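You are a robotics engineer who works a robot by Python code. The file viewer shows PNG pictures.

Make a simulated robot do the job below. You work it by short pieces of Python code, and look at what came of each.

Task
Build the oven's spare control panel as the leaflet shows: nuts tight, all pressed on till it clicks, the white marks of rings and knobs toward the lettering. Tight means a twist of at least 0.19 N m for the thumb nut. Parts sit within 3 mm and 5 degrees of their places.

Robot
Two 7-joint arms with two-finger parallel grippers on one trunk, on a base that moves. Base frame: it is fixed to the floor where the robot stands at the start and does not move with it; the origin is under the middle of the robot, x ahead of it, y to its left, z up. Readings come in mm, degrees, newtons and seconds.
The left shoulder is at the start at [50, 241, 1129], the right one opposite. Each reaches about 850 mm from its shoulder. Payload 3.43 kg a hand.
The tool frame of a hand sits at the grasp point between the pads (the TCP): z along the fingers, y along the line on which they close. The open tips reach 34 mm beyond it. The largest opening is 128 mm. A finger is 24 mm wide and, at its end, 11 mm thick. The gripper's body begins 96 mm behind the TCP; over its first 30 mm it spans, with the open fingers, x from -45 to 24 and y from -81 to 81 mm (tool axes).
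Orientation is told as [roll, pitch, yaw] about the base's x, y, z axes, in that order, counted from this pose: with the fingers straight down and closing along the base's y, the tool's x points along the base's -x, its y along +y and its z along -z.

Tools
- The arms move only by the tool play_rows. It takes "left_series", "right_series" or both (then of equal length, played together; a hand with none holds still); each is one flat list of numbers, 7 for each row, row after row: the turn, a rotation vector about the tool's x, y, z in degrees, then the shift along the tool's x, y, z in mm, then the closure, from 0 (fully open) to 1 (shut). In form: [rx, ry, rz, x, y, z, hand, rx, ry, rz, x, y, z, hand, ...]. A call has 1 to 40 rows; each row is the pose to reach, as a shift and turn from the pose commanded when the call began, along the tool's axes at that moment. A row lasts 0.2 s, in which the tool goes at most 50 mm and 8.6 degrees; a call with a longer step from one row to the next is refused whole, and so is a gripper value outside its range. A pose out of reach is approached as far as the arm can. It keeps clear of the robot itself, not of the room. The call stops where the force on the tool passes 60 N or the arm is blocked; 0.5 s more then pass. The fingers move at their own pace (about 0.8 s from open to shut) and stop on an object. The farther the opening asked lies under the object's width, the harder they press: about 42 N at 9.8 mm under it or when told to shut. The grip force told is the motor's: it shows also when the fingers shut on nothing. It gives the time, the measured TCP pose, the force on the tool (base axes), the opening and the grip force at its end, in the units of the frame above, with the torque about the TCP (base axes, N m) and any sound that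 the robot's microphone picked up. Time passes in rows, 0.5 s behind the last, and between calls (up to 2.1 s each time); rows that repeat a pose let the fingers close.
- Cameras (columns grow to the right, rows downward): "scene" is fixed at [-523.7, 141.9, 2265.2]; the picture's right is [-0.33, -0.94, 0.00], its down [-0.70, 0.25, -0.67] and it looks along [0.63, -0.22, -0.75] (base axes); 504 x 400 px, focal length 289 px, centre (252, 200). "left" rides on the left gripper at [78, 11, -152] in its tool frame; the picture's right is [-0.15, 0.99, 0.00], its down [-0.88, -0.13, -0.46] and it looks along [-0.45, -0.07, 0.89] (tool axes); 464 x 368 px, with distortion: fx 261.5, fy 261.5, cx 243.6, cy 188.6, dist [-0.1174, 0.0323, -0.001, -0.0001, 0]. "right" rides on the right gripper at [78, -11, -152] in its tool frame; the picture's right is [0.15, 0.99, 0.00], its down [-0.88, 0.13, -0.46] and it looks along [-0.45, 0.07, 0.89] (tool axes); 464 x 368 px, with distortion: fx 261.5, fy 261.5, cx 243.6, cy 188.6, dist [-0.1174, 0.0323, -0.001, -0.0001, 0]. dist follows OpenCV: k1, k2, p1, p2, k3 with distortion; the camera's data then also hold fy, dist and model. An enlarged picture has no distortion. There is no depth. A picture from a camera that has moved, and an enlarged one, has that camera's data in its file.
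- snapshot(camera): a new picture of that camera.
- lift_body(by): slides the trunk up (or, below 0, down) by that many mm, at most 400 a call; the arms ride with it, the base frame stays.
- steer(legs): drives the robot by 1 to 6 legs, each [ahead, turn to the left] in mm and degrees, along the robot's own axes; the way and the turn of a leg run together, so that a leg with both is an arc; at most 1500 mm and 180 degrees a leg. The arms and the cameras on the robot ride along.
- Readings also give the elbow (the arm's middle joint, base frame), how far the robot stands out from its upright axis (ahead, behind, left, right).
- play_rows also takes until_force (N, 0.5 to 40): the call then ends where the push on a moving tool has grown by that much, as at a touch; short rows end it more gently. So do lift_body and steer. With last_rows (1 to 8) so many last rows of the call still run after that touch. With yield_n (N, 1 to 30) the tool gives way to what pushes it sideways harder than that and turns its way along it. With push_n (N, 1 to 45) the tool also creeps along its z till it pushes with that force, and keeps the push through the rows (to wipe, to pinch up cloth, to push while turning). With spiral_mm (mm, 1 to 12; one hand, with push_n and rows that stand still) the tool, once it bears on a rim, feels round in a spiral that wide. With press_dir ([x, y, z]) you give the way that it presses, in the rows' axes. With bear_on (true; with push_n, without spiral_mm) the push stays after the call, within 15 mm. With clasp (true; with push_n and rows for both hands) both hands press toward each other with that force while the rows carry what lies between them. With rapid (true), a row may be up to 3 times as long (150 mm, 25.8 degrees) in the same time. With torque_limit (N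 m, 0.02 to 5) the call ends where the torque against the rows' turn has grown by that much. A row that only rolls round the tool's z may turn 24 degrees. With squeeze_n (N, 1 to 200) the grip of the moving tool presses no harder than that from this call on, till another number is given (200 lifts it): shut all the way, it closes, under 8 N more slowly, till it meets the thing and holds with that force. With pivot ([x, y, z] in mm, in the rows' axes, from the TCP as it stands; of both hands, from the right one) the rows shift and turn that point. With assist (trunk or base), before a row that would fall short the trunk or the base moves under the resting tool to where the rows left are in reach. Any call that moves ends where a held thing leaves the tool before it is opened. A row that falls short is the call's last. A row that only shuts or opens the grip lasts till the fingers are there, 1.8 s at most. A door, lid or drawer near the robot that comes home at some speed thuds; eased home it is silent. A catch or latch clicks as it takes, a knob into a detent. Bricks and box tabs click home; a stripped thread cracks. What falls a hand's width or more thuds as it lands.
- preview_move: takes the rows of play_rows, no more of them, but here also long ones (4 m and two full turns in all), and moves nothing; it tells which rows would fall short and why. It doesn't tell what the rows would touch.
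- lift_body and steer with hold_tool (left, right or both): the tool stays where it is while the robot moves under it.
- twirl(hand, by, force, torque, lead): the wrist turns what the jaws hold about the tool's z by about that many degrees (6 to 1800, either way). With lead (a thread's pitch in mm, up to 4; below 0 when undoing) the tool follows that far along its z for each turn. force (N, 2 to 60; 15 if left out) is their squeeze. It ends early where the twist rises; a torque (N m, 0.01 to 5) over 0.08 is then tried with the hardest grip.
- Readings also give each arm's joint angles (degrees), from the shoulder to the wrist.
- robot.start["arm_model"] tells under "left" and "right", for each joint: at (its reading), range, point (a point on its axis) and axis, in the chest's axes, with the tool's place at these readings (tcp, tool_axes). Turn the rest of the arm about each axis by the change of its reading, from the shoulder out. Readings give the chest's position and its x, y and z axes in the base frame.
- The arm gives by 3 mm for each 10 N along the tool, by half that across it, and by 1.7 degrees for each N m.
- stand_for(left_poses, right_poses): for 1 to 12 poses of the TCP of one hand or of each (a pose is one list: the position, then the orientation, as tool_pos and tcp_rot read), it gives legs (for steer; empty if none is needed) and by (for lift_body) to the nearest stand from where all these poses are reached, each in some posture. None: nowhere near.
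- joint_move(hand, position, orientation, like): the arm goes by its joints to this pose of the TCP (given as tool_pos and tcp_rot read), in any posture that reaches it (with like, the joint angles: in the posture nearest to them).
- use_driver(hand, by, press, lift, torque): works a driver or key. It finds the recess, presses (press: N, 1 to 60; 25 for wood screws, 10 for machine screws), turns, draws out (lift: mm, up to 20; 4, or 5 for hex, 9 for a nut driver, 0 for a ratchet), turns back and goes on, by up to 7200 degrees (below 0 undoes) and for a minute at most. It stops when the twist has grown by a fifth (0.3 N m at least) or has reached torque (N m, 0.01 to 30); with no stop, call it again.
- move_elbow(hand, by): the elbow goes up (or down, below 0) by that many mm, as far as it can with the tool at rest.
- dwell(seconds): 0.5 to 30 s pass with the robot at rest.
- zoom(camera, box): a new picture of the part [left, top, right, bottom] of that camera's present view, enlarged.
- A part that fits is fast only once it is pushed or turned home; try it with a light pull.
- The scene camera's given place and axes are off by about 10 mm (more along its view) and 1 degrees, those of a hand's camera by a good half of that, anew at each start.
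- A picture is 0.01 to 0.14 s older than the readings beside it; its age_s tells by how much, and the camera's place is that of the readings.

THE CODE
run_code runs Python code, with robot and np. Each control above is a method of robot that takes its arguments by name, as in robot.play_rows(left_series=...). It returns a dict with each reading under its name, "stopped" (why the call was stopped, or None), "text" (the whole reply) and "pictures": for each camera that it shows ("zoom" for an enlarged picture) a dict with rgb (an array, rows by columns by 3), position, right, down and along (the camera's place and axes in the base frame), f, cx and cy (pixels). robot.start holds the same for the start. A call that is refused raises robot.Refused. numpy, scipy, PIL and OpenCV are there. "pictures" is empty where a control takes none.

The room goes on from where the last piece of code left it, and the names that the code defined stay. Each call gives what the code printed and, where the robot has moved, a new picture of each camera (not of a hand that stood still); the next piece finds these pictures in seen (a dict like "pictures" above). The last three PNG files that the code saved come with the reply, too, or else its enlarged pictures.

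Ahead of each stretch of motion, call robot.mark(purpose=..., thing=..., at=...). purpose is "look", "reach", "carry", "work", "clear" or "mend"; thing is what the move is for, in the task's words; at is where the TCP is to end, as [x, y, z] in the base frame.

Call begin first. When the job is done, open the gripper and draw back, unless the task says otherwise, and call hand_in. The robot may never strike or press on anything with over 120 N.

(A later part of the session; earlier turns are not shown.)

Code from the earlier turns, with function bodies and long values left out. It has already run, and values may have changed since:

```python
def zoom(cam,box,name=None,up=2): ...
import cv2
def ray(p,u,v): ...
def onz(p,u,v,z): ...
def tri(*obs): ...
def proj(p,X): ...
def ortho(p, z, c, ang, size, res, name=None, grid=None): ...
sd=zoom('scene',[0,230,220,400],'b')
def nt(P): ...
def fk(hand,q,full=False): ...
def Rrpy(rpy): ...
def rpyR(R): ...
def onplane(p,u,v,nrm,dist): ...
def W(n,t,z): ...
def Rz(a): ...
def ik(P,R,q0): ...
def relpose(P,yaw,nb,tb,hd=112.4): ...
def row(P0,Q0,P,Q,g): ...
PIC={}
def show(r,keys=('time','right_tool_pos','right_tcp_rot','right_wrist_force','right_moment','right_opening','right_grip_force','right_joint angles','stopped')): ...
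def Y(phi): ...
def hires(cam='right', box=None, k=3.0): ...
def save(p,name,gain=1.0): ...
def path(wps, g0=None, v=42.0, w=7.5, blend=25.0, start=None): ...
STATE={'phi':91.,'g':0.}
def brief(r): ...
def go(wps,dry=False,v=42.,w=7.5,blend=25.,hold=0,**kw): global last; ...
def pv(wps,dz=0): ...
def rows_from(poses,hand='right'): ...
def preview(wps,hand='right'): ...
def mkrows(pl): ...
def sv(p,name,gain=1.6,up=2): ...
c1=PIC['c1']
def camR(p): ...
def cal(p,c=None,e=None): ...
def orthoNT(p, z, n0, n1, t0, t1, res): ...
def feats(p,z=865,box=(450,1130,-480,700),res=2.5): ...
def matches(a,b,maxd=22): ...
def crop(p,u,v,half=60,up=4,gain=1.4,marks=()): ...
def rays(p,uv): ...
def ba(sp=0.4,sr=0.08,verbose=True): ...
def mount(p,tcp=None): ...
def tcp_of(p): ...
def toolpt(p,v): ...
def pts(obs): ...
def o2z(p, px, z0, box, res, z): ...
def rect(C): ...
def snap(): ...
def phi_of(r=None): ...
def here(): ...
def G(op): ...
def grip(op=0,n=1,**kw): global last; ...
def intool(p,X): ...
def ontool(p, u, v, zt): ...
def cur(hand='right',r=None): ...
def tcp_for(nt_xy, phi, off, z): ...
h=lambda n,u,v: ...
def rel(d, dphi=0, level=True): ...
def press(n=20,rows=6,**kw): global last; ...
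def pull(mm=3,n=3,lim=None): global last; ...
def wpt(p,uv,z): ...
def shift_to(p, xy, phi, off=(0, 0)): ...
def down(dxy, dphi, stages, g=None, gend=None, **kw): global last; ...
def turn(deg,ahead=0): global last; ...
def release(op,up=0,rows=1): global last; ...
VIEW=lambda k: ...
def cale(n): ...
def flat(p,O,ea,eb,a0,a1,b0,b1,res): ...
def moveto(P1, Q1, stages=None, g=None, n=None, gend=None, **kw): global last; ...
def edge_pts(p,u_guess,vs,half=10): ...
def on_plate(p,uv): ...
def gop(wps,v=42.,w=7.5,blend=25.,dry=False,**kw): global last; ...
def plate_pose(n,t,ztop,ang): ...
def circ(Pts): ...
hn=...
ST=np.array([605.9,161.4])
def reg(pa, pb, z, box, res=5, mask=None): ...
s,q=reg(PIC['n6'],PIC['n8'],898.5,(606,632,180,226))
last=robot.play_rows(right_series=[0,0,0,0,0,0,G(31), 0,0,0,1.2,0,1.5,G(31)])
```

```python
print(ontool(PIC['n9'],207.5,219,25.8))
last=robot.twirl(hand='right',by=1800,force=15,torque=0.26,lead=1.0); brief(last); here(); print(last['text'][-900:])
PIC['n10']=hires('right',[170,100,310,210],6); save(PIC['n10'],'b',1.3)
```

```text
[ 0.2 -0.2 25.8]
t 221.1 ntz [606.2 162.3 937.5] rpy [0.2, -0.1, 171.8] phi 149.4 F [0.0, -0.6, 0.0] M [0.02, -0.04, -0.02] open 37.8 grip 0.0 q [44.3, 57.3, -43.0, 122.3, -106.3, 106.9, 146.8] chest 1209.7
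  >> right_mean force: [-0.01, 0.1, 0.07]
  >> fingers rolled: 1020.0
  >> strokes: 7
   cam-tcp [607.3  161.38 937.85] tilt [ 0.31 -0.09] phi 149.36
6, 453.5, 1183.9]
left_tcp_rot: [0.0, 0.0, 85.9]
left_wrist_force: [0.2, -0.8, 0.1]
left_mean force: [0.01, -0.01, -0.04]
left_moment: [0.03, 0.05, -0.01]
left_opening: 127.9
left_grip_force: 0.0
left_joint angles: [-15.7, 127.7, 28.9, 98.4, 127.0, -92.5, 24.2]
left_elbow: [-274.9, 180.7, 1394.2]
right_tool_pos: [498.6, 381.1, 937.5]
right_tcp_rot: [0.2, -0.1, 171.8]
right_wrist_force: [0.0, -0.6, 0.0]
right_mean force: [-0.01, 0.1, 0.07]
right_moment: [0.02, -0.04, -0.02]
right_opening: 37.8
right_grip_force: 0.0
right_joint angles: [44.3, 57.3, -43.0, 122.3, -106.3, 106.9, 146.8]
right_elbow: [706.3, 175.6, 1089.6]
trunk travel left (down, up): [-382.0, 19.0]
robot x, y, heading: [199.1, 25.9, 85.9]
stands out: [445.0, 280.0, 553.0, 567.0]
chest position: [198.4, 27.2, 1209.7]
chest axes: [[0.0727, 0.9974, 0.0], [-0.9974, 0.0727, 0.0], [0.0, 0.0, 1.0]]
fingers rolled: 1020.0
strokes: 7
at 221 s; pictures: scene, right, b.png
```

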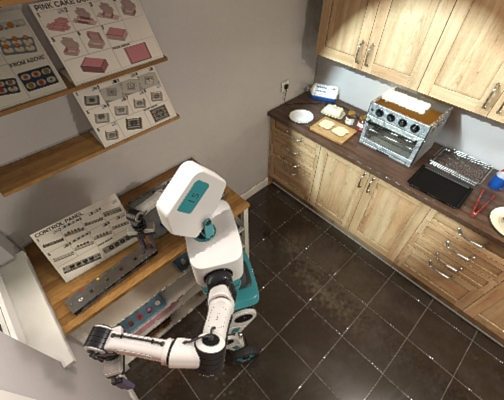

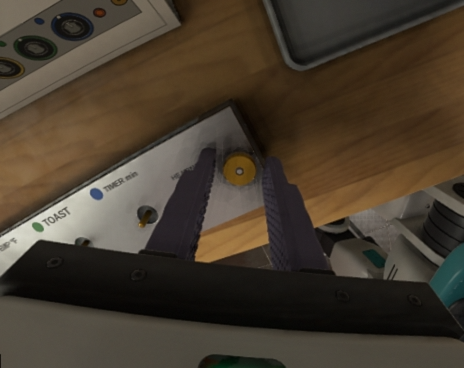

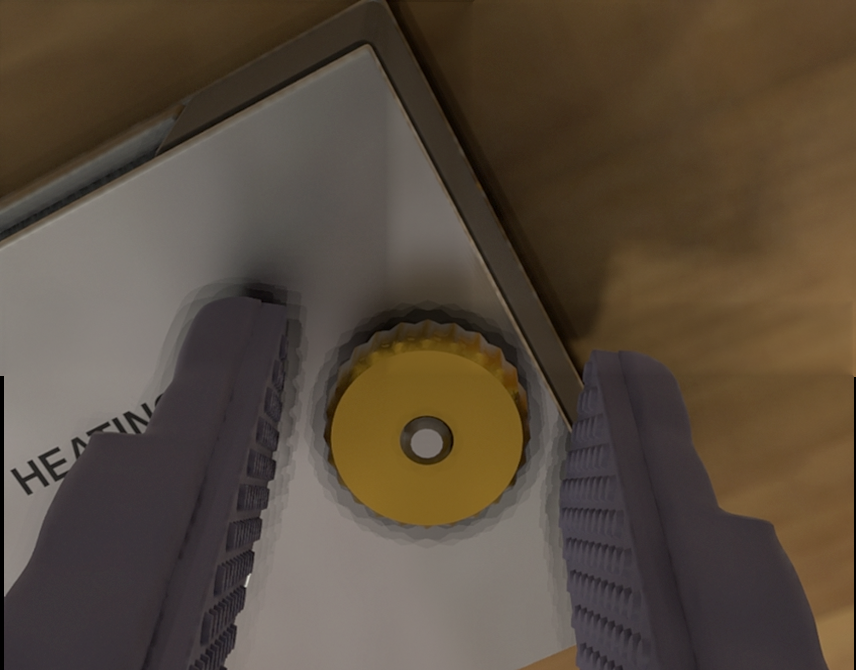

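```python
print(last['stopped'])
last=robot.twirl(hand='right',by=1080,force=15,torque=0.26,lead=1.0); brief(last); here(); print(last['stopped'])
PIC['n11']=hires('right',[170,100,310,210],6); save(PIC['n11'],'b',1.3)
```

```text
None
t 268.5 ntz [606.4 161.5 935.6] rpy [-0.1, -0.6, -179.6] phi 158.0 F [-0.2, 0.2, 0.6] M [0.0, 0.0, 0.01] open 37.4 grip 0.0 q [42.3, 56.9, -41.0, 122.6, -107.1, 107.2, 137.6] chest 1209.7
  >> right_mean force: [-0.07, -0.08, 0.22]
  >> fingers rolled: 527.0
  >> strokes: 5
  >> stopped: the twist at the wrist rose to the torque asked for
   cam-tcp [606.71 161.24 935.59] tilt [-0.07 -0.63] phi 158.05
the twist at the wrist rose to the torque asked for
at 269 s; pictures: scene, right, b.png
```

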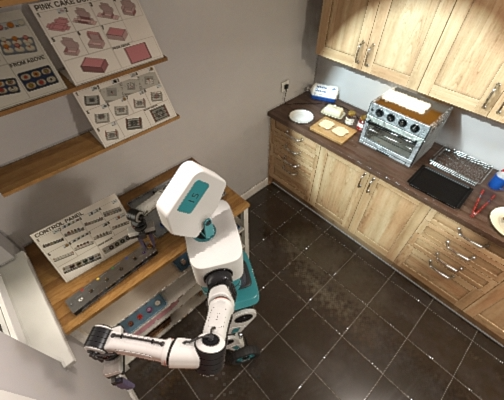

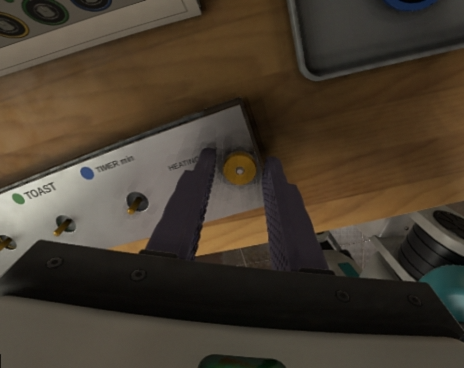

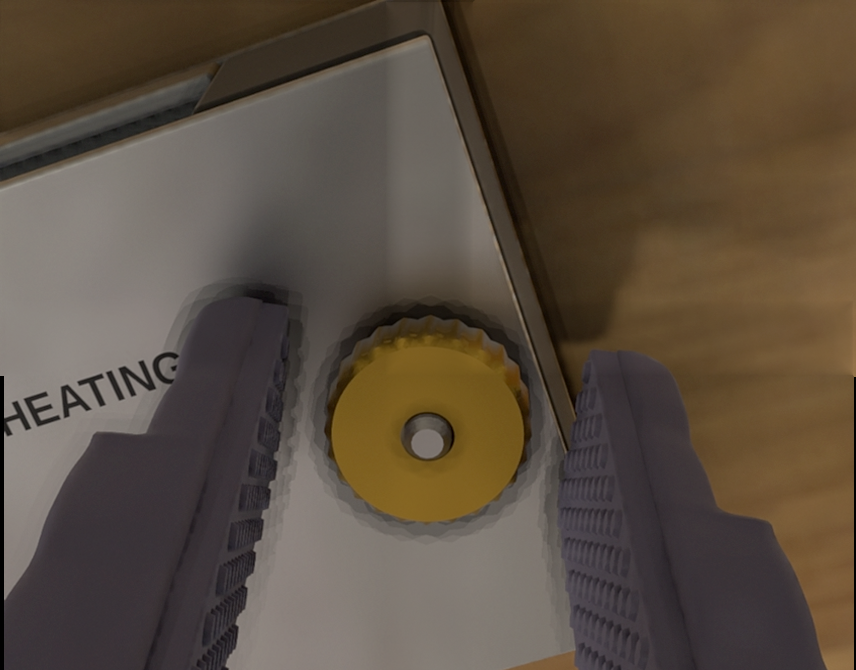

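```python
for z in (880,900,950,1000,1050):
    print(z,'hand',wpt(c1,(1395,890),z),wpt(c1,(1545,705),z),wpt(c1,(1450,930),z),'scene',nt(onz(sd,345/2,612/2,z)),nt(onz(sd,105/2,118/2,z)))
sg=zoom('scene',[0,200,130,400],'a')
```

```text
880 hand [744.1 751.4 880. ] [615.  752.4 880. ] [765.5 801.2 880. ] scene [314.1 686.7 880. ] [1053.8  709.3  880. ]
900 hand [728.6 727.1 900. ] [607.4 728.  900. ] [748.7 773.8 900. ] scene [303.3 681.5 900. ] [1032.3  703.8  900. ]
950 hand [689.9 666.1 950. ] [588.4 666.9 950. ] [706.6 705.2 950. ] scene [276.5 668.7 950. ] [978.8 690.1 950. ]
1000 hand [ 651.1  605.2 1000. ] [ 569.4  605.8 1000. ] [ 664.6  636.7 1000. ] scene [ 249.6  655.8 1000. ] [ 925.2  676.5 1000. ]
1050 hand [ 612.3  544.3 1050. ] [ 550.4  544.8 1050. ] [ 622.6  568.2 1050. ] scene [ 222.7  643.  1050. ] [ 871.7  662.8 1050. ]
at 269 s; pictures: a.png
```

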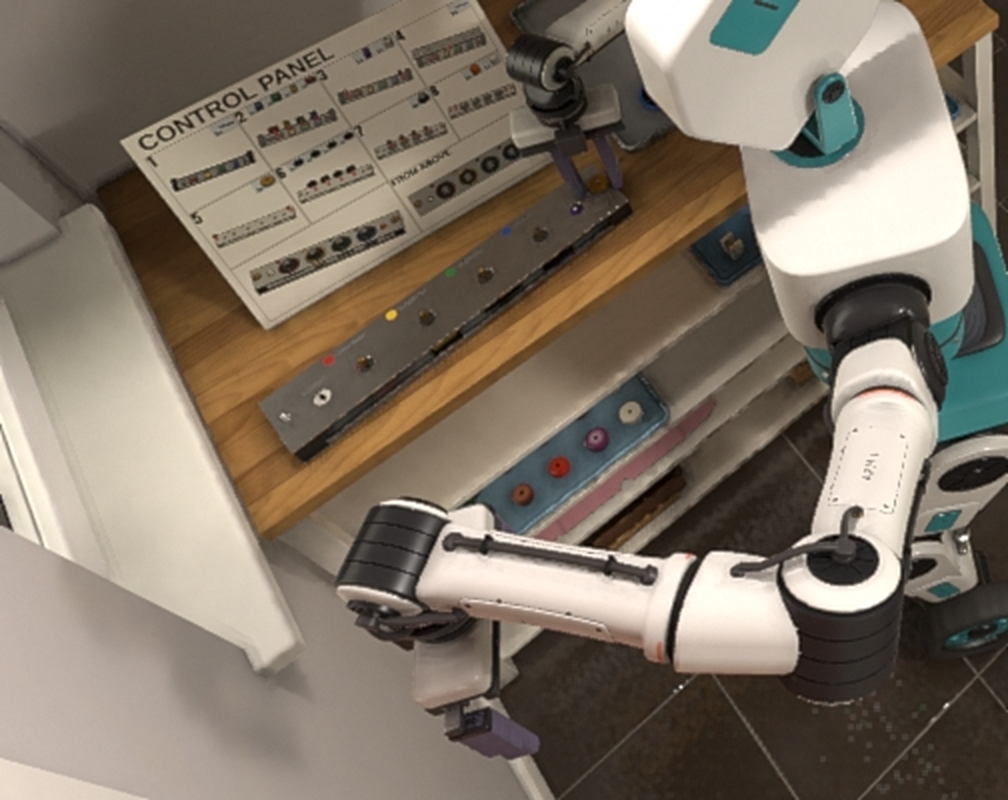

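```python
STATE['phi']=-202.; STATE['g']=G(37.5)
robot.mark(purpose='clear',thing='thumb nut',at=W(607,161,965).tolist())
robot.mark(purpose='reach',thing='thumb nut',at=W(716,-65,902).tolist())
g=G(38)
go([(W(606.6,161.4,965),-202,g),(W(712,-55,955),-180,g),(W(716,-65,922),-180,g)]); here()
PIC['m1']=hires('right',[170,90,310,210],6); save(PIC['m1'],'b',1.3)
```

```text
t 271.0 ntz [715.8 -65.6 920.7] rpy [-0.1, -0.3, -157.6] phi -180.0 F [-0.6, 1.3, -0.5] M [-0.01, -0.03, -0.03] open 37.4 grip 0.1 q [35.4, 119.7, -65.6, 129.7, -86.1, 55.2, 77.9] chest 1210.3
  >> right joints allow a turn about the tool's z of: [90.0, -250.0]
   cam-tcp [717.17 -65.27 921.03] tilt [-0.02 -0.24] phi 179.95
at 271 s; pictures: scene, right, b.png
```

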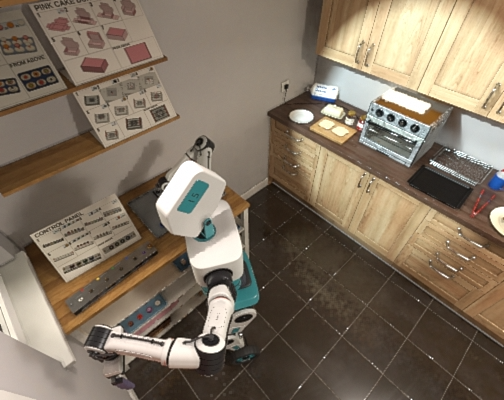

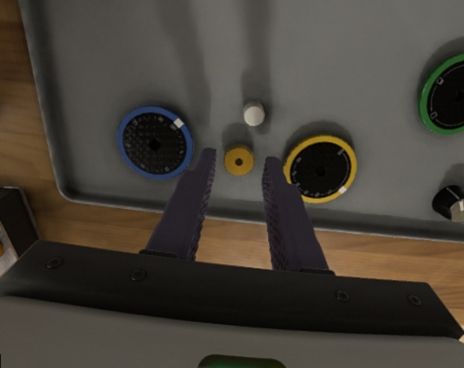

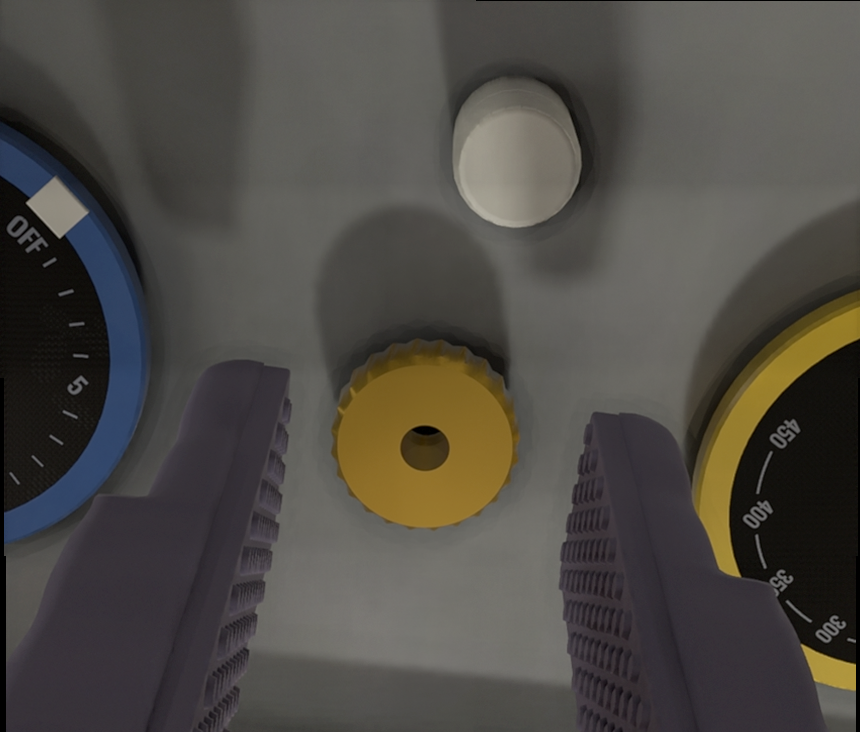

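```python
p=PIC['m1']; c=wpt(p,(425,448),876.6); d,dp=shift_to(p,c,180,(0,0,44)); print(c,d,dp)
down(d*0.8,0,[(-12,6),(-18.5,3)],gend=G(12))
PIC['m2']=hires('right',[205,135,280,200],6); save(PIC['m2'],'b',1.3)
```

```text
[717.6 -64.2 876.6] [-0.8  0.8] 0.09607942031811945
t 272.7 ntz [715.  -64.3 903.5] rpy [0.0, -0.2, -157.6] phi -180.0 F [0.0, -0.5, 0.3] M [0.01, 0.0, -0.03] open 24.0 grip 42.2 q [33.9, 117.3, -67.1, 129.1, -89.5, 53.3, 80.2] chest 1210.3
  >> right_mean force: [-0.05, -0.14, 0.02]
  >> right joints allow a turn about the tool's z of: [90.0, -250.0]
   cam-tcp [715.8  -63.86 903.42] tilt [-0.   -0.19] phi 179.99
at 273 s; pictures: scene, right, b.png
```

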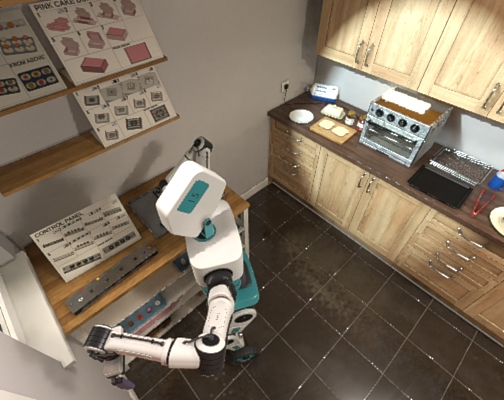

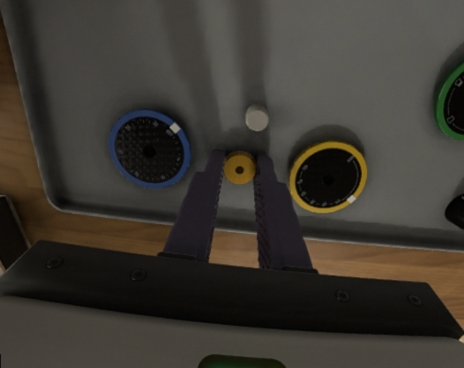

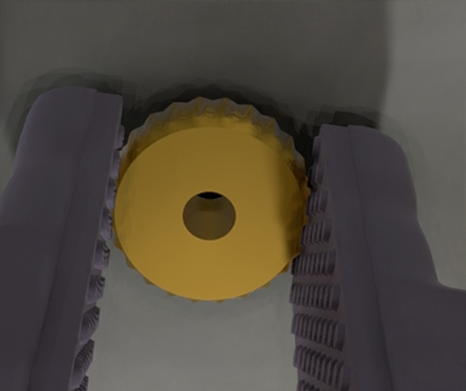

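```python
hn=ontool(PIC['m2'],209.5,215.5,26.8); print(hn)
LST=np.array([568.5,599.9]); ph=-85; g=STATE['g']
robot.mark(purpose='carry',thing='thumb nut',at=tcp_for(LST,ph,hn,942).tolist())
go([(W(715,-64,960),-178,g),(W(690,30,995),-150,g)])
turn(41)
Pt=tcp_for(LST,ph,hn,988)
go([(Pt+[0,0,14],ph,g),(Pt,ph,g)],blend=15); here()
PIC['m3']=hires('right',[170,90,330,230],6); save(PIC['m3'],'b',1.3)
```

```text
[ 0.3 -0.  26.8]
t 274.7 ntz [689.2  30.2 997.3] rpy [0.1, 0.2, -127.6] phi -150.0 F [0.8, -0.8, -0.1] M [-0.01, 0.01, -0.05] open 24.0 grip 41.9 q [34.7, 103.2, -35.8, 129.5, -82.0, 82.9, 64.8] chest 1209.2
  >> right joints allow a turn about the tool's z of: [110.0, -230.0]
t 277.1 ntz [517.8 334.4 996.6] rpy [0.0, 0.2, -87.0] phi -109.4 F [0.0, -1.2, -0.7] M [-0.01, -0.01, 0.01] open 24.0 grip 41.9 q [34.7, 103.5, -35.9, 129.6, -81.8, 82.7, 64.7] chest 1209.2
   heading 104.0 base [ 192.1  -49.6 1209.2] shoulder [ 413.8   57.3 1209.1]
t 279.3 ntz [569.5 596.9 987.7] rpy [0.1, -0.1, -62.5] phi -84.9 F [0.0, 0.0, -0.5] M [0.02, 0.0, 0.0] open 24.0 grip 41.9 q [72.0, 51.5, -47.7, 53.4, -116.4, 105.0, 3.1] chest 1207.3
  >> right joints allow a turn about the tool's z of: [180.0, -170.0]
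   cam-tcp [569.02 597.72 988.62] tilt [ 0.17 -0.12] phi -84.86
at 279 s; pictures: scene, right, left, b.png
```

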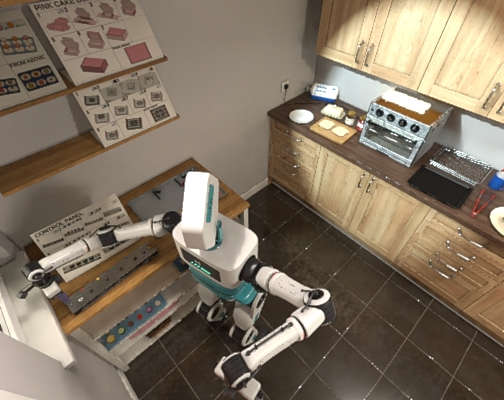

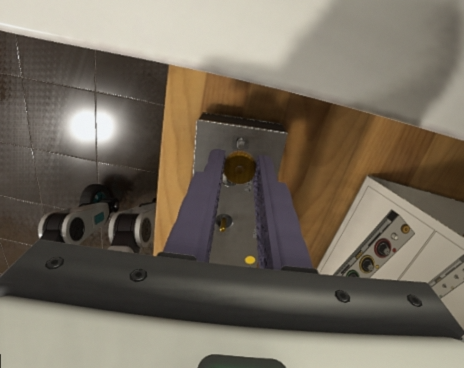

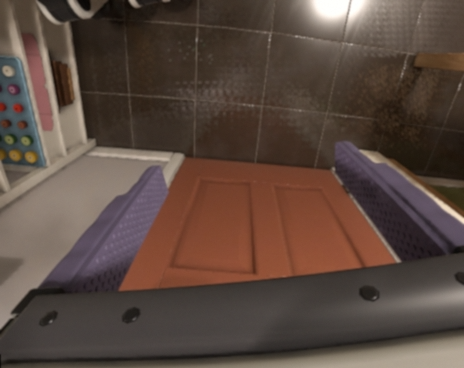

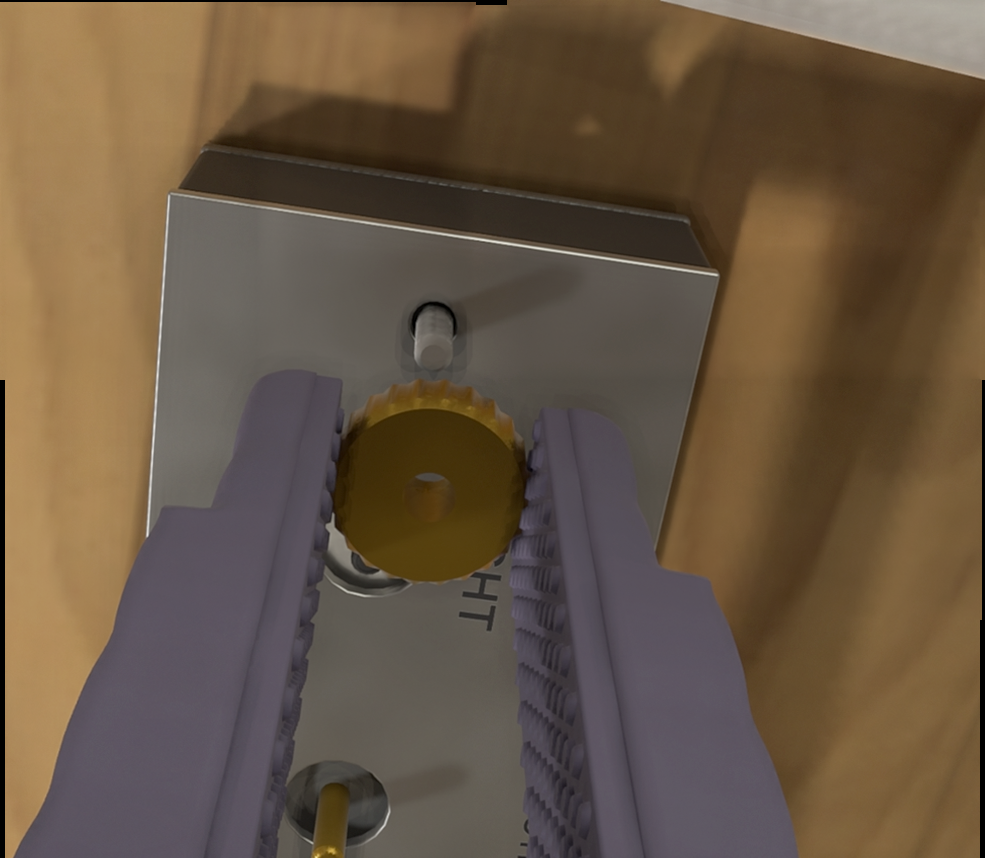

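```python
p=PIC['m3']
with np.printoptions(precision=2):
    hn=ontool(p,429.5,497,26.8); print(hn)
    for z in (898,899): 
        a_,b_=wpt(p,(169,194),z),wpt(p,(720,274),z); print(a_,b_,np.linalg.norm(a_-b_),'hole',wpt(p,(434,323),z))
    print('tip',wpt(p,(433,356),913.5),wpt(p,(433,356),914.5))
ST=wpt(p,(433,356),914.3)[:2]; CR=(wpt(p,(169,194),898.7)+wpt(p,(720,274),898.7))[:2]/2
d,dp=shift_to(p,ST,phi_of(),(hn[0],hn[1],39.8)); print(d)
down(d*0.8,0,[(-23,8),(-30,3)])
PIC['m4']=hires('right',[170,90,330,230],6); save(PIC['m4'],'b',1.3)
```

```text
[ 0.47  0.   26.8 ]
[523.26 611.1  898.  ] [610.56 619.12 898.  ] 87.667577623348 hole [568.09 600.56 898.  ]
[523.38 611.37 899.  ] [610.33 619.36 899.  ] 87.31053412952042 hole [568.03 600.88 899.  ]
tip [568.15 600.37 913.5 ] [568.08 600.71 914.5 ]
[-0.5  1.7]
t 280.8 ntz [565.8 600.5 957.8] rpy [0.0, -0.1, -62.6] phi -85.0 F [0.5, 0.3, -0.3] M [0.02, 0.01, -0.01] open 24.0 grip 42.1 q [69.0, 50.9, -48.2, 52.7, -116.2, 101.2, 3.3] chest 1207.3
  >> right joints allow a turn about the tool's z of: [180.0, -170.0]
   cam-tcp [565.83 601.21 958.  ] tilt [ 0.12 -0.07] phi -84.98
at 281 s; pictures: scene, right, b.png
```

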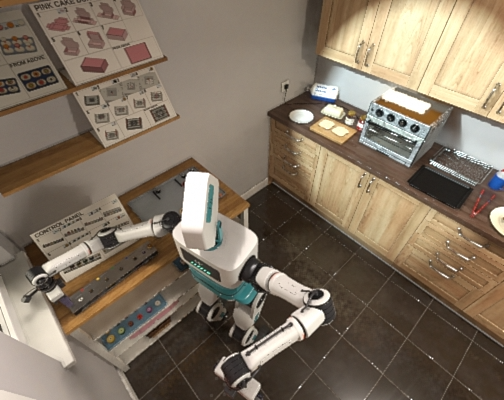

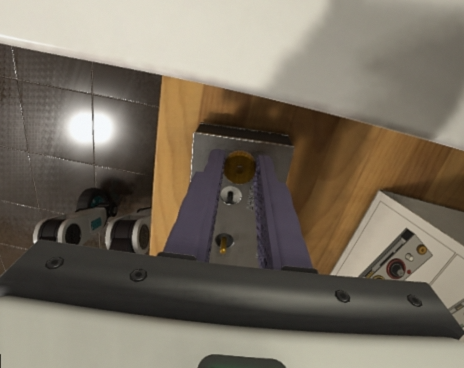

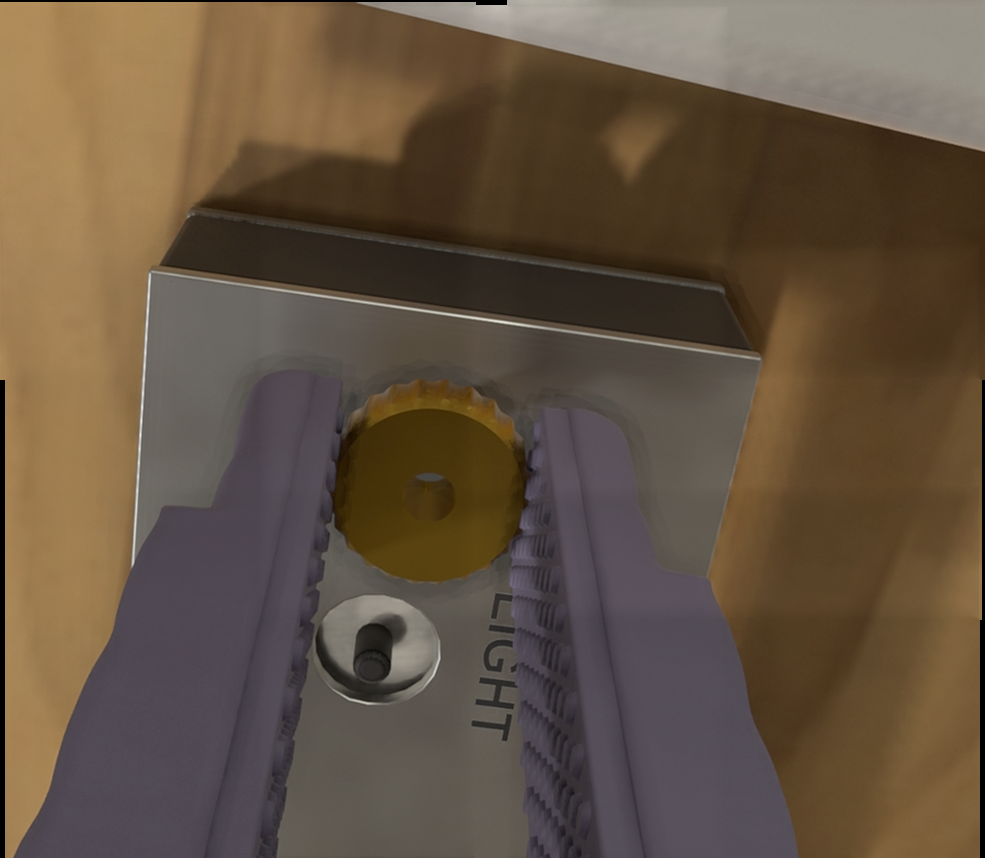

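```python
p=PIC['m4']; CR2=(wpt(p,(150,270),898.7)+wpt(p,(762,358),898.7))[:2]/2
d,dp=shift_to(p,ST+CR2-CR,phi_of(),(hn[0],hn[1],39.8)); print(CR2-CR,d)
down(d,0,[(-2,0.7),(-21,1.5)],until_force=4);
```

```text
[-0.2  1. ] [ 1.9 -0.7]
t 284.0 ntz [568.9 598.7 942.3] rpy [0.0, 0.0, -63.0] phi -85.4 F [-1.0, -1.2, 0.4] M [0.01, 0.05, -0.22] open 23.6 grip 42.0 q [67.1, 51.2, -48.2, 52.7, -115.8, 99.2, 3.4] chest 1207.3
  >> right joints allow a turn about the tool's z of: [170.0, -170.0]
  >> stopped in row 13 (right hand): the force on the tool changed by as much as was asked; the commanded pose now lies on the row's line, as far along as the tool got
   cam-tcp [568.91 599.09 942.8 ] tilt [0.07 0.01] phi -85.38
at 284 s; pictures: scene, right
```

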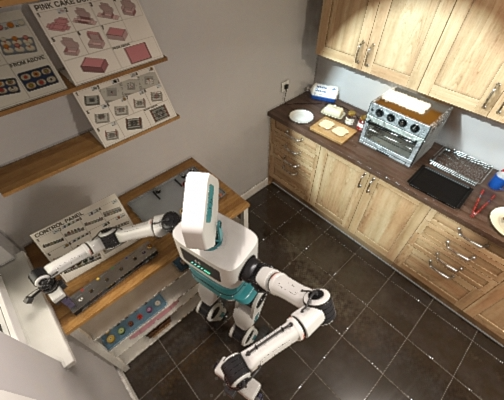

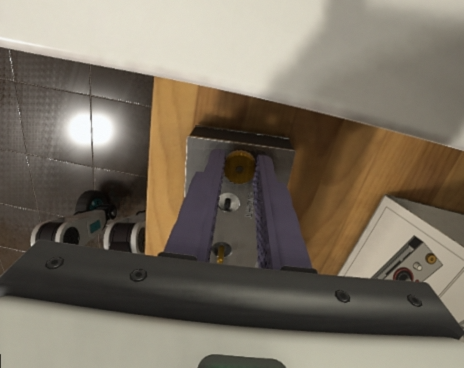

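```python
robot.mark(purpose='work',thing='thumb nut',at=W(568.5,599.5,938).tolist())
last=robot.twirl(hand='right',by=1800,force=15,torque=0.26,lead=1.0); brief(last); here(); print(last['stopped'])
PIC['m5']=hires('right',[170,100,310,210],6); save(PIC['m5'],'b',1.3)
```

```text
t 351.9 ntz [568.3 598.7 938.8] rpy [-0.2, -0.6, 146.9] phi 124.5 F [-0.1, 1.4, 0.8] M [0.01, 0.02, -0.04] open 37.5 grip 0.1 q [68.0, 52.7, -52.4, 53.6, -112.4, 96.9, 154.7] chest 1207.3
  >> right_mean force: [0.07, -0.08, 0.18]
  >> fingers rolled: 1051.0
  >> strokes: 8
   cam-tcp [568.98 599.27 938.87] tilt [-0.19 -0.58] phi 124.46
None
at 352 s; pictures: scene, right, b.png
```

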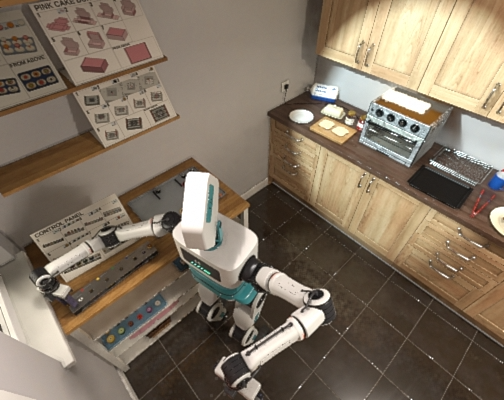

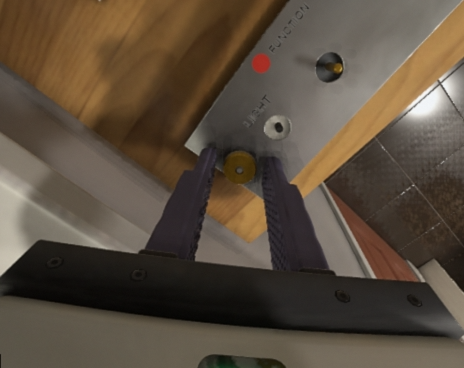

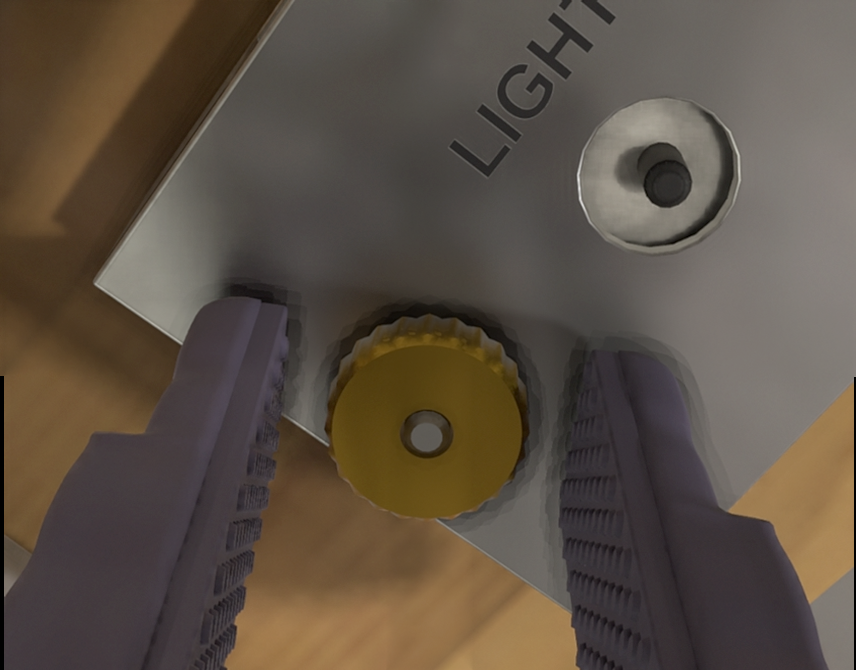

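```python
last=robot.twirl(hand='right',by=1080,force=15,torque=0.26,lead=1.0); brief(last); here(); print(last['stopped'])
PIC['m6']=hires('right',[170,100,310,210],6); save(PIC['m6'],'b',1.3)
```

```text
t 408.4 ntz [569.4 599.4 937. ] rpy [-0.4, 0.4, -92.9] phi -115.3 F [-1.0, -0.2, -0.7] M [0.0, -0.04, 0.0] open 37.2 grip 0.1 q [71.9, 54.2, -61.4, 53.5, -106.5, 94.0, 35.3] chest 1207.3
  >> right_mean force: [-0.24, 0.02, 0.04]
  >> fingers rolled: 594.0
  >> strokes: 6
  >> stopped: the twist at the wrist rose to the torque asked for
   cam-tcp [569.24 598.76 937.09] tilt [-0.36  0.41] phi -115.32
the twist at the wrist rose to the torque asked for
at 408 s; pictures: scene, right, b.png
```

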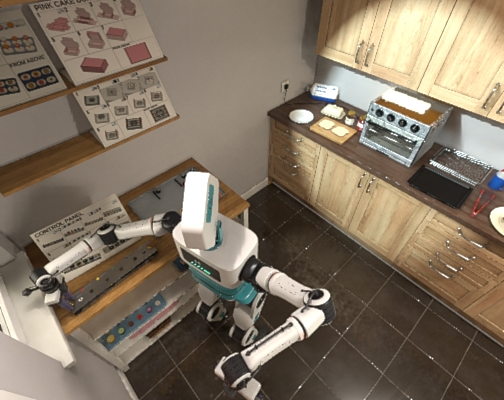

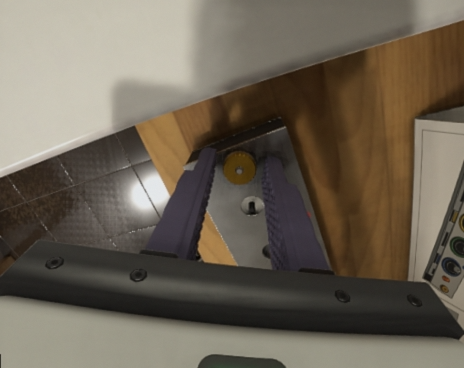

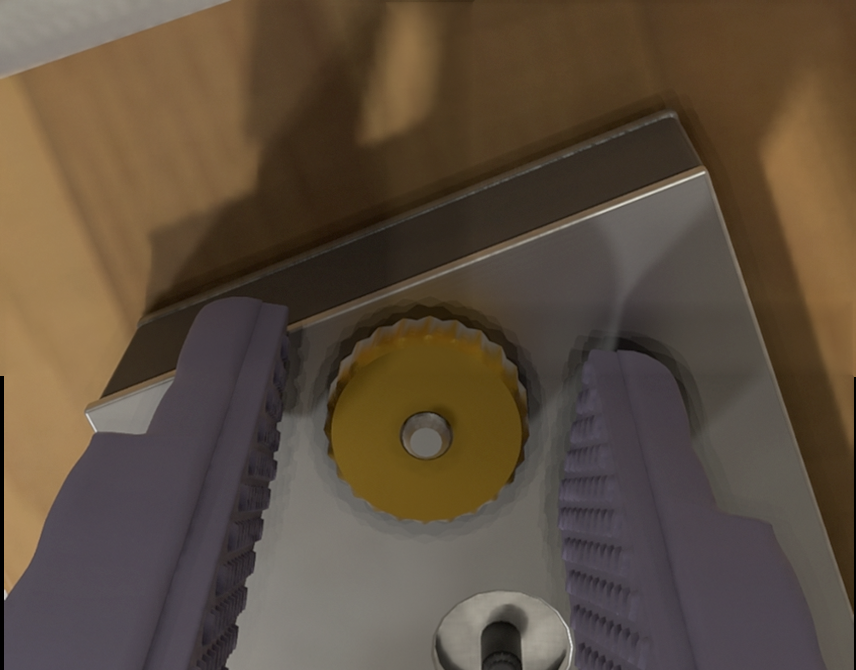

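```python
STATE['phi']=-115.3; STATE['g']=G(37.5)
robot.mark(purpose='clear',thing='thumb nut',at=W(569,599,975).tolist())
robot.mark(purpose='reach',thing='blue ring',at=W(719.7,6.2,900).tolist())
go([(W(569.2,599,975),-115,G(38)),(W(565,330,995),-92,G(78))]); here()
PIC['q0']=hires('right',[140,0,350,280],4); save(PIC['q0'],'a',1.3)
turn(-41)
go([(W(719.7,6.2,950),-132.6,G(78)),(W(719.7,6.2,925),-132.6,G(78))]); here()
PIC['q1']=hires('right',[160,90,320,230],6); save(PIC['q1'],'b',1.6)
```

```text
t 411.2 ntz [566.5 331.5 997.2] rpy [0.1, -0.2, -69.5] phi -91.9 F [1.0, -0.1, -0.7] M [-0.01, 0.0, 0.0] open 80.4 grip 0.0 q [61.1, 106.3, -60.8, 125.6, -82.9, 86.7, 37.2] chest 1205.5
  >> right joints allow a turn about the tool's z of: [130.0, -210.0]
   cam-tcp [566.01 331.42 996.94] tilt [ 0.15 -0.15] phi -92.02
t 413.6 ntz [724.5  -0.9 994.9] rpy [0.0, 0.0, -110.0] phi -132.4 F [0.1, -0.2, 0.1] M [0.0, -0.02, -0.03] open 77.3 grip 0.1 q [61.1, 106.4, -60.8, 125.7, -82.9, 86.5, 37.2] chest 1205.5
   heading 63.6 base [ 193.9  -49.9 1205.5] shoulder [ 432.  -112.2 1205.5]
t 414.7 ntz [721.    3.7 926.7] rpy [0.0, 0.0, -110.0] phi -132.4 F [-0.8, 0.2, -0.4] M [0.05, 0.0, 0.03] open 77.3 grip 0.0 q [54.6, 103.1, -68.6, 125.5, -91.5, 75.0, 40.1] chest 1205.5
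  >> right joints allow a turn about the tool's z of: [130.0, -210.0]
   cam-tcp [720.77   4.47 926.45] tilt [ 0.09 -0.06] phi -132.52
at 415 s; pictures: scene, right, left, a.png, b.png
```

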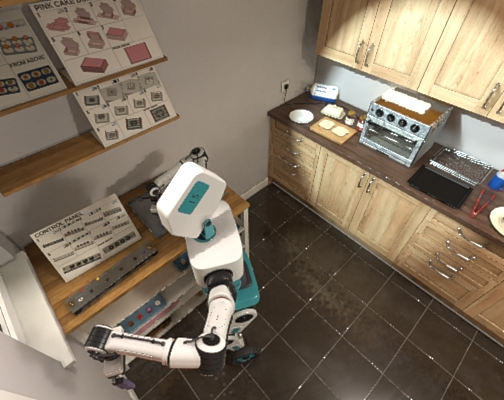

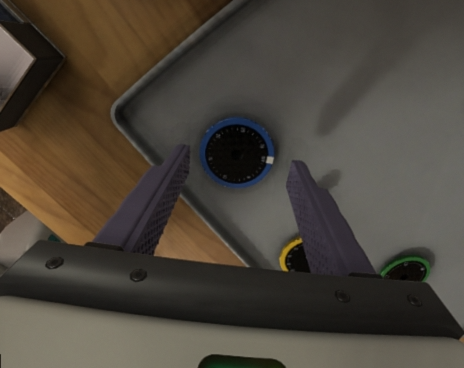

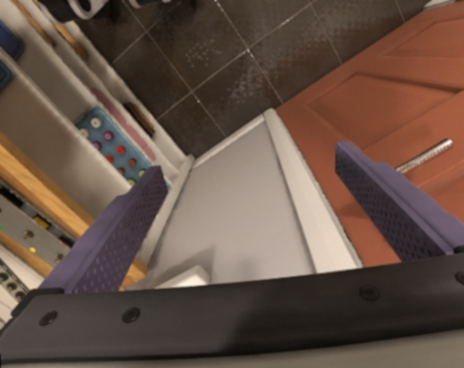

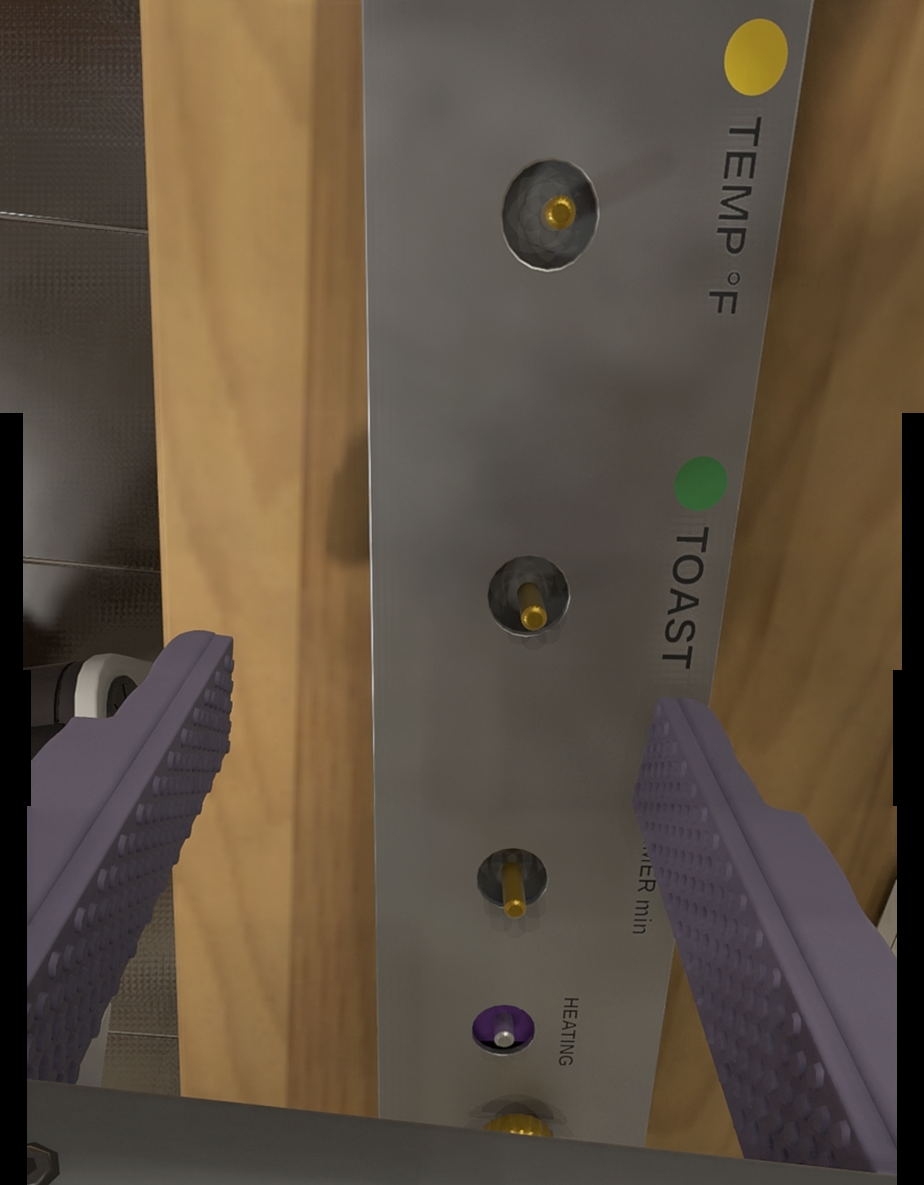

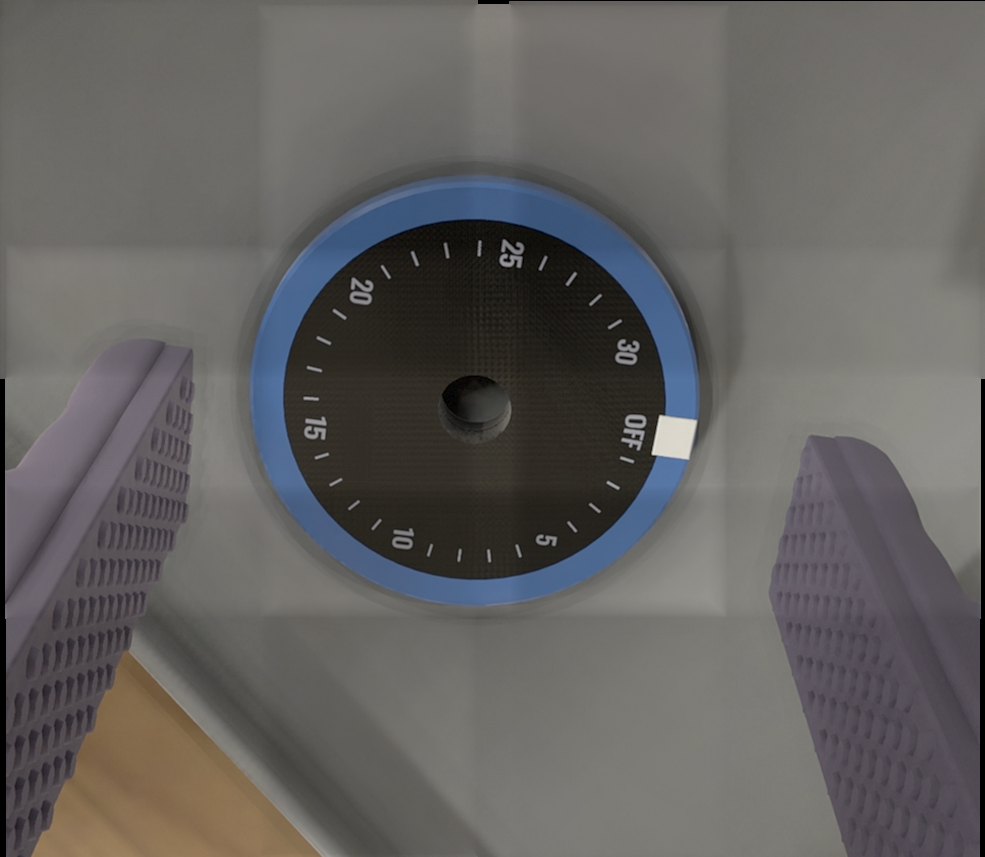

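```python
def ringfit(p,c0,z,res=8,show=None):
    box=(c0[0]-40,c0[0]+40,c0[1]-40,c0[1]+40); im,_=orthoNT(cal(p),z,*box,res)
    V=im.max(2).astype(np.float32); V=cv2.GaussianBlur(V,(0,0),1.2); S=(im.max(2).astype(int)-im.min(2))
    c=np.array([40*res-.5,40*res-.5])
    from scipy.ndimage import map_coordinates as mc
    Sf=cv2.GaussianBlur(S.astype(np.float32),(0,0),1.2)
    for half in (5,2,1.2):
        E=[];rr=np.arange(26.3-half,26.3+half,0.05) 
        for a in np.radians(np.arange(0,360,4)):
            x=c[0]+rr*res*np.cos(a);y=c[1]+rr*res*np.sin(a); g=np.gradient(mc(Sf,[y,x],order=1)); i=np.argmax(g)
            if g[i]>0.8 and 0<i<len(rr)-1: E.append((x[i],y[i]))
        E=np.array(E); k=np.ones(len(E),bool)
        for it in range(4):
            c,r,sd=circ(E[k]); k=np.abs(np.linalg.norm(E-c,axis=1)-r)<max(2*sd,0.6)
    yy,xx=np.mgrid[:V.shape[0],:V.shape[1]]; R=np.hypot(xx-c[0],yy-c[1])/res
    Mn=im.min(2).astype(float); band=(R>26)&(R<29.5); th=(np.percentile(Mn[band],99)+np.median(Mn[band]))/2
    m=((Mn>th)&(R>24.8)&(R<30.3)).astype(np.uint8); nl,lab,st,ce=cv2.connectedComponentsWithStats(m); j=1+np.argmax(st[1:,4]); mk=ce[j]
    C=np.array([box[1]-(c[1]+.5)/res,box[3]-(c[0]+.5)/res]); M=o2z(cal(p),mk,z,box,res,z+0.6)[:2]
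    ang=np.degrees(np.arctan2(*(M-C)[::-1]))
    with np.printoptions(precision=2): print('ring',C,'r %.2f sd %.2f n %d mark %.1f (area %.0f mm2)'%(r/res,sd/res,k.sum(),ang,st[j,4]/res**2))
    if show:
        im=(255*(im/255.)**(1/1.6)).astype(np.uint8).copy(); cv2.circle(im,tuple(np.round(c).astype(int)),int(round(r)),(0,255,255),1); cv2.line(im,tuple(np.round(c).astype(int)),tuple(np.round(mk).astype(int)),(255,0,255),1); save(im,show)
    return C,ang,r/res
p=PIC['q1']; C,ang,r_=ringfit(p,(720,6),870.5,show='a')
d,dp=shift_to(p,C,ang-90,(0,0,56)); print(d,dp)
z0=nt(cur()[0])[2]
down(d*0.8,dp,[(908-z0,7),(900.4-z0,2.5)],g=G(74),until_force=3)
```

```text
ring [718.71   7.51] r 27.15 sd 0.03 n 87 mark -42.2 (area 25 mm2)
[-1.9  2.5] 0.444456654141419
t 416.8 ntz [719.    6.7 899.7] rpy [0.0, 0.0, -110.0] phi -132.4 F [0.5, 0.9, -0.4] M [-0.03, 0.0, 0.0] open 73.7 grip 0.1 q [52.0, 100.9, -71.3, 124.4, -95.1, 71.0, 41.6] chest 1205.5
  >> right joints allow a turn about the tool's z of: [130.0, -210.0]
   cam-tcp [719.88   6.17 899.34] tilt [ 0.14 -0.05] phi -132.51
at 417 s; pictures: scene, right, a.png
```

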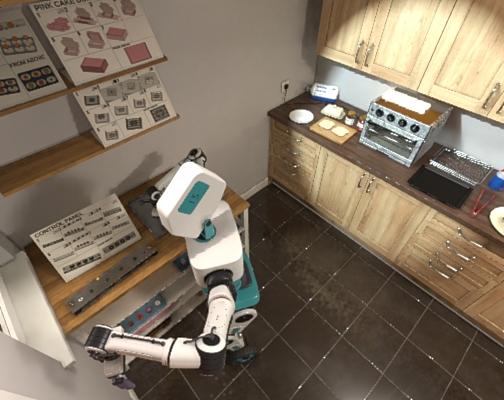

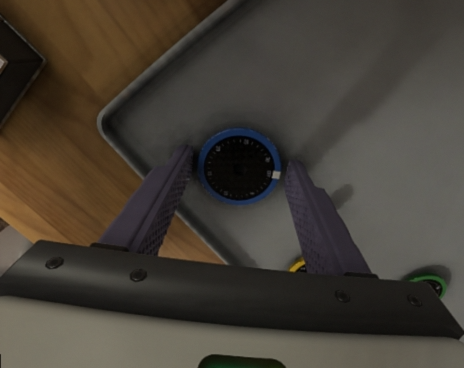

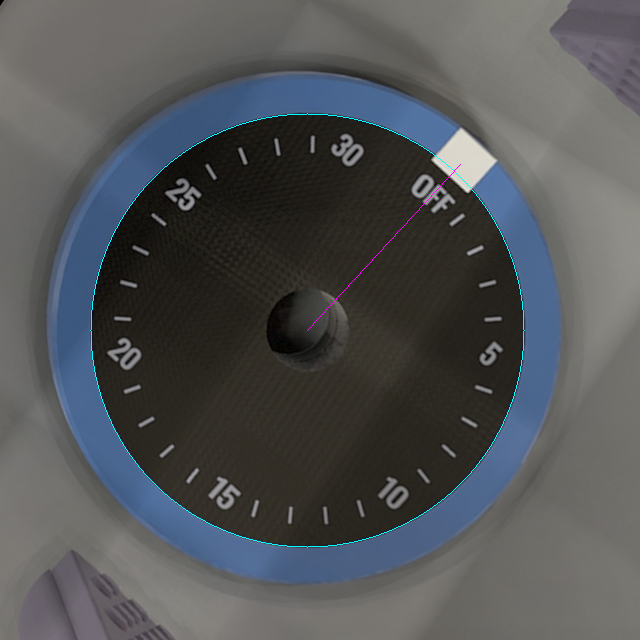

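```python
grip(50); here()
def ring_in_hand(name,zt=None):
    p=PIC[name]=hires('right',[190,115,292,215],6); P,Q=tcp_of(p)
    zt=zt if zt is not None else RZ
    c0=nt(P+Q@[0,0,zt]); C,ang,r=ringfit(p,c0[:2],c0[2],show='a')
    h=intool(p,W(C[0],C[1],c0[2])); rel=(ang-(rpyR(Q)[2]-22.4)+180)%360-180
    with np.printoptions(precision=2): print('in hand',h,'mark-phi %.2f'%rel)
    return h,rel
RZ=nt(cur()[0])[2]-871.3; hr,rel=ring_in_hand('q2')
q0=PIC['q0']
with np.printoptions(precision=2):
    SH={}
    for k,(tip,hole) in {'yellow':((561,213),(551,215)),'green':((534,619),(529,596)),'blue':((515,908),(512,878))}.items():
        SH[k]=wpt(q0,tip,914.5)[:2]; print(k,SH[k],wpt(q0,hole,898.7))
    print('purple',wpt(q0,(504,1038),903),wpt(q0,(504,1029),898.7))
    e1,e2=wpt(q0,(363,10),898.7),wpt(q0,(379,1110),898.7); print('plate angle',np.degrees(np.arctan2(e2[0]-e1[0],e1[1]-e2[1])))
```

```text
t 417.6 ntz [719.1   6.7 899.5] rpy [0.1, -0.1, -109.6] phi -132.0 F [0.7, -0.1, 0.0] M [-0.04, -0.01, -0.01] open 62.4 grip 41.3 q [52.0, 100.9, -71.3, 124.4, -95.1, 71.0, 41.1] chest 1205.5
  >> right_mean force: [-0.07, 0.31, 0.37]
  >> right joints allow a turn about the tool's z of: [130.0, -210.0]
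   cam-tcp [719.66   7.39 899.07] tilt [ 0.15 -0.09] phi -132.08
ring [719.72   7.5 ] r 27.21 sd 0.03 n 84 mark -42.4 (area 25 mm2)
in hand [-0.75 -0.07 27.77] mark-phi 89.78
yellow [579.51 421.12] [578.8  421.09 898.7 ]
green [586.08 339.07] [585.77 339.8  898.7 ]
blue [592.58 258.71] [592.55 258.38 898.7 ]
purple [597.25 203.98 903.  ] [597.43 203.89 898.7 ]
plate angle 4.869966359722633
at 418 s; pictures: scene, right, a.png
```

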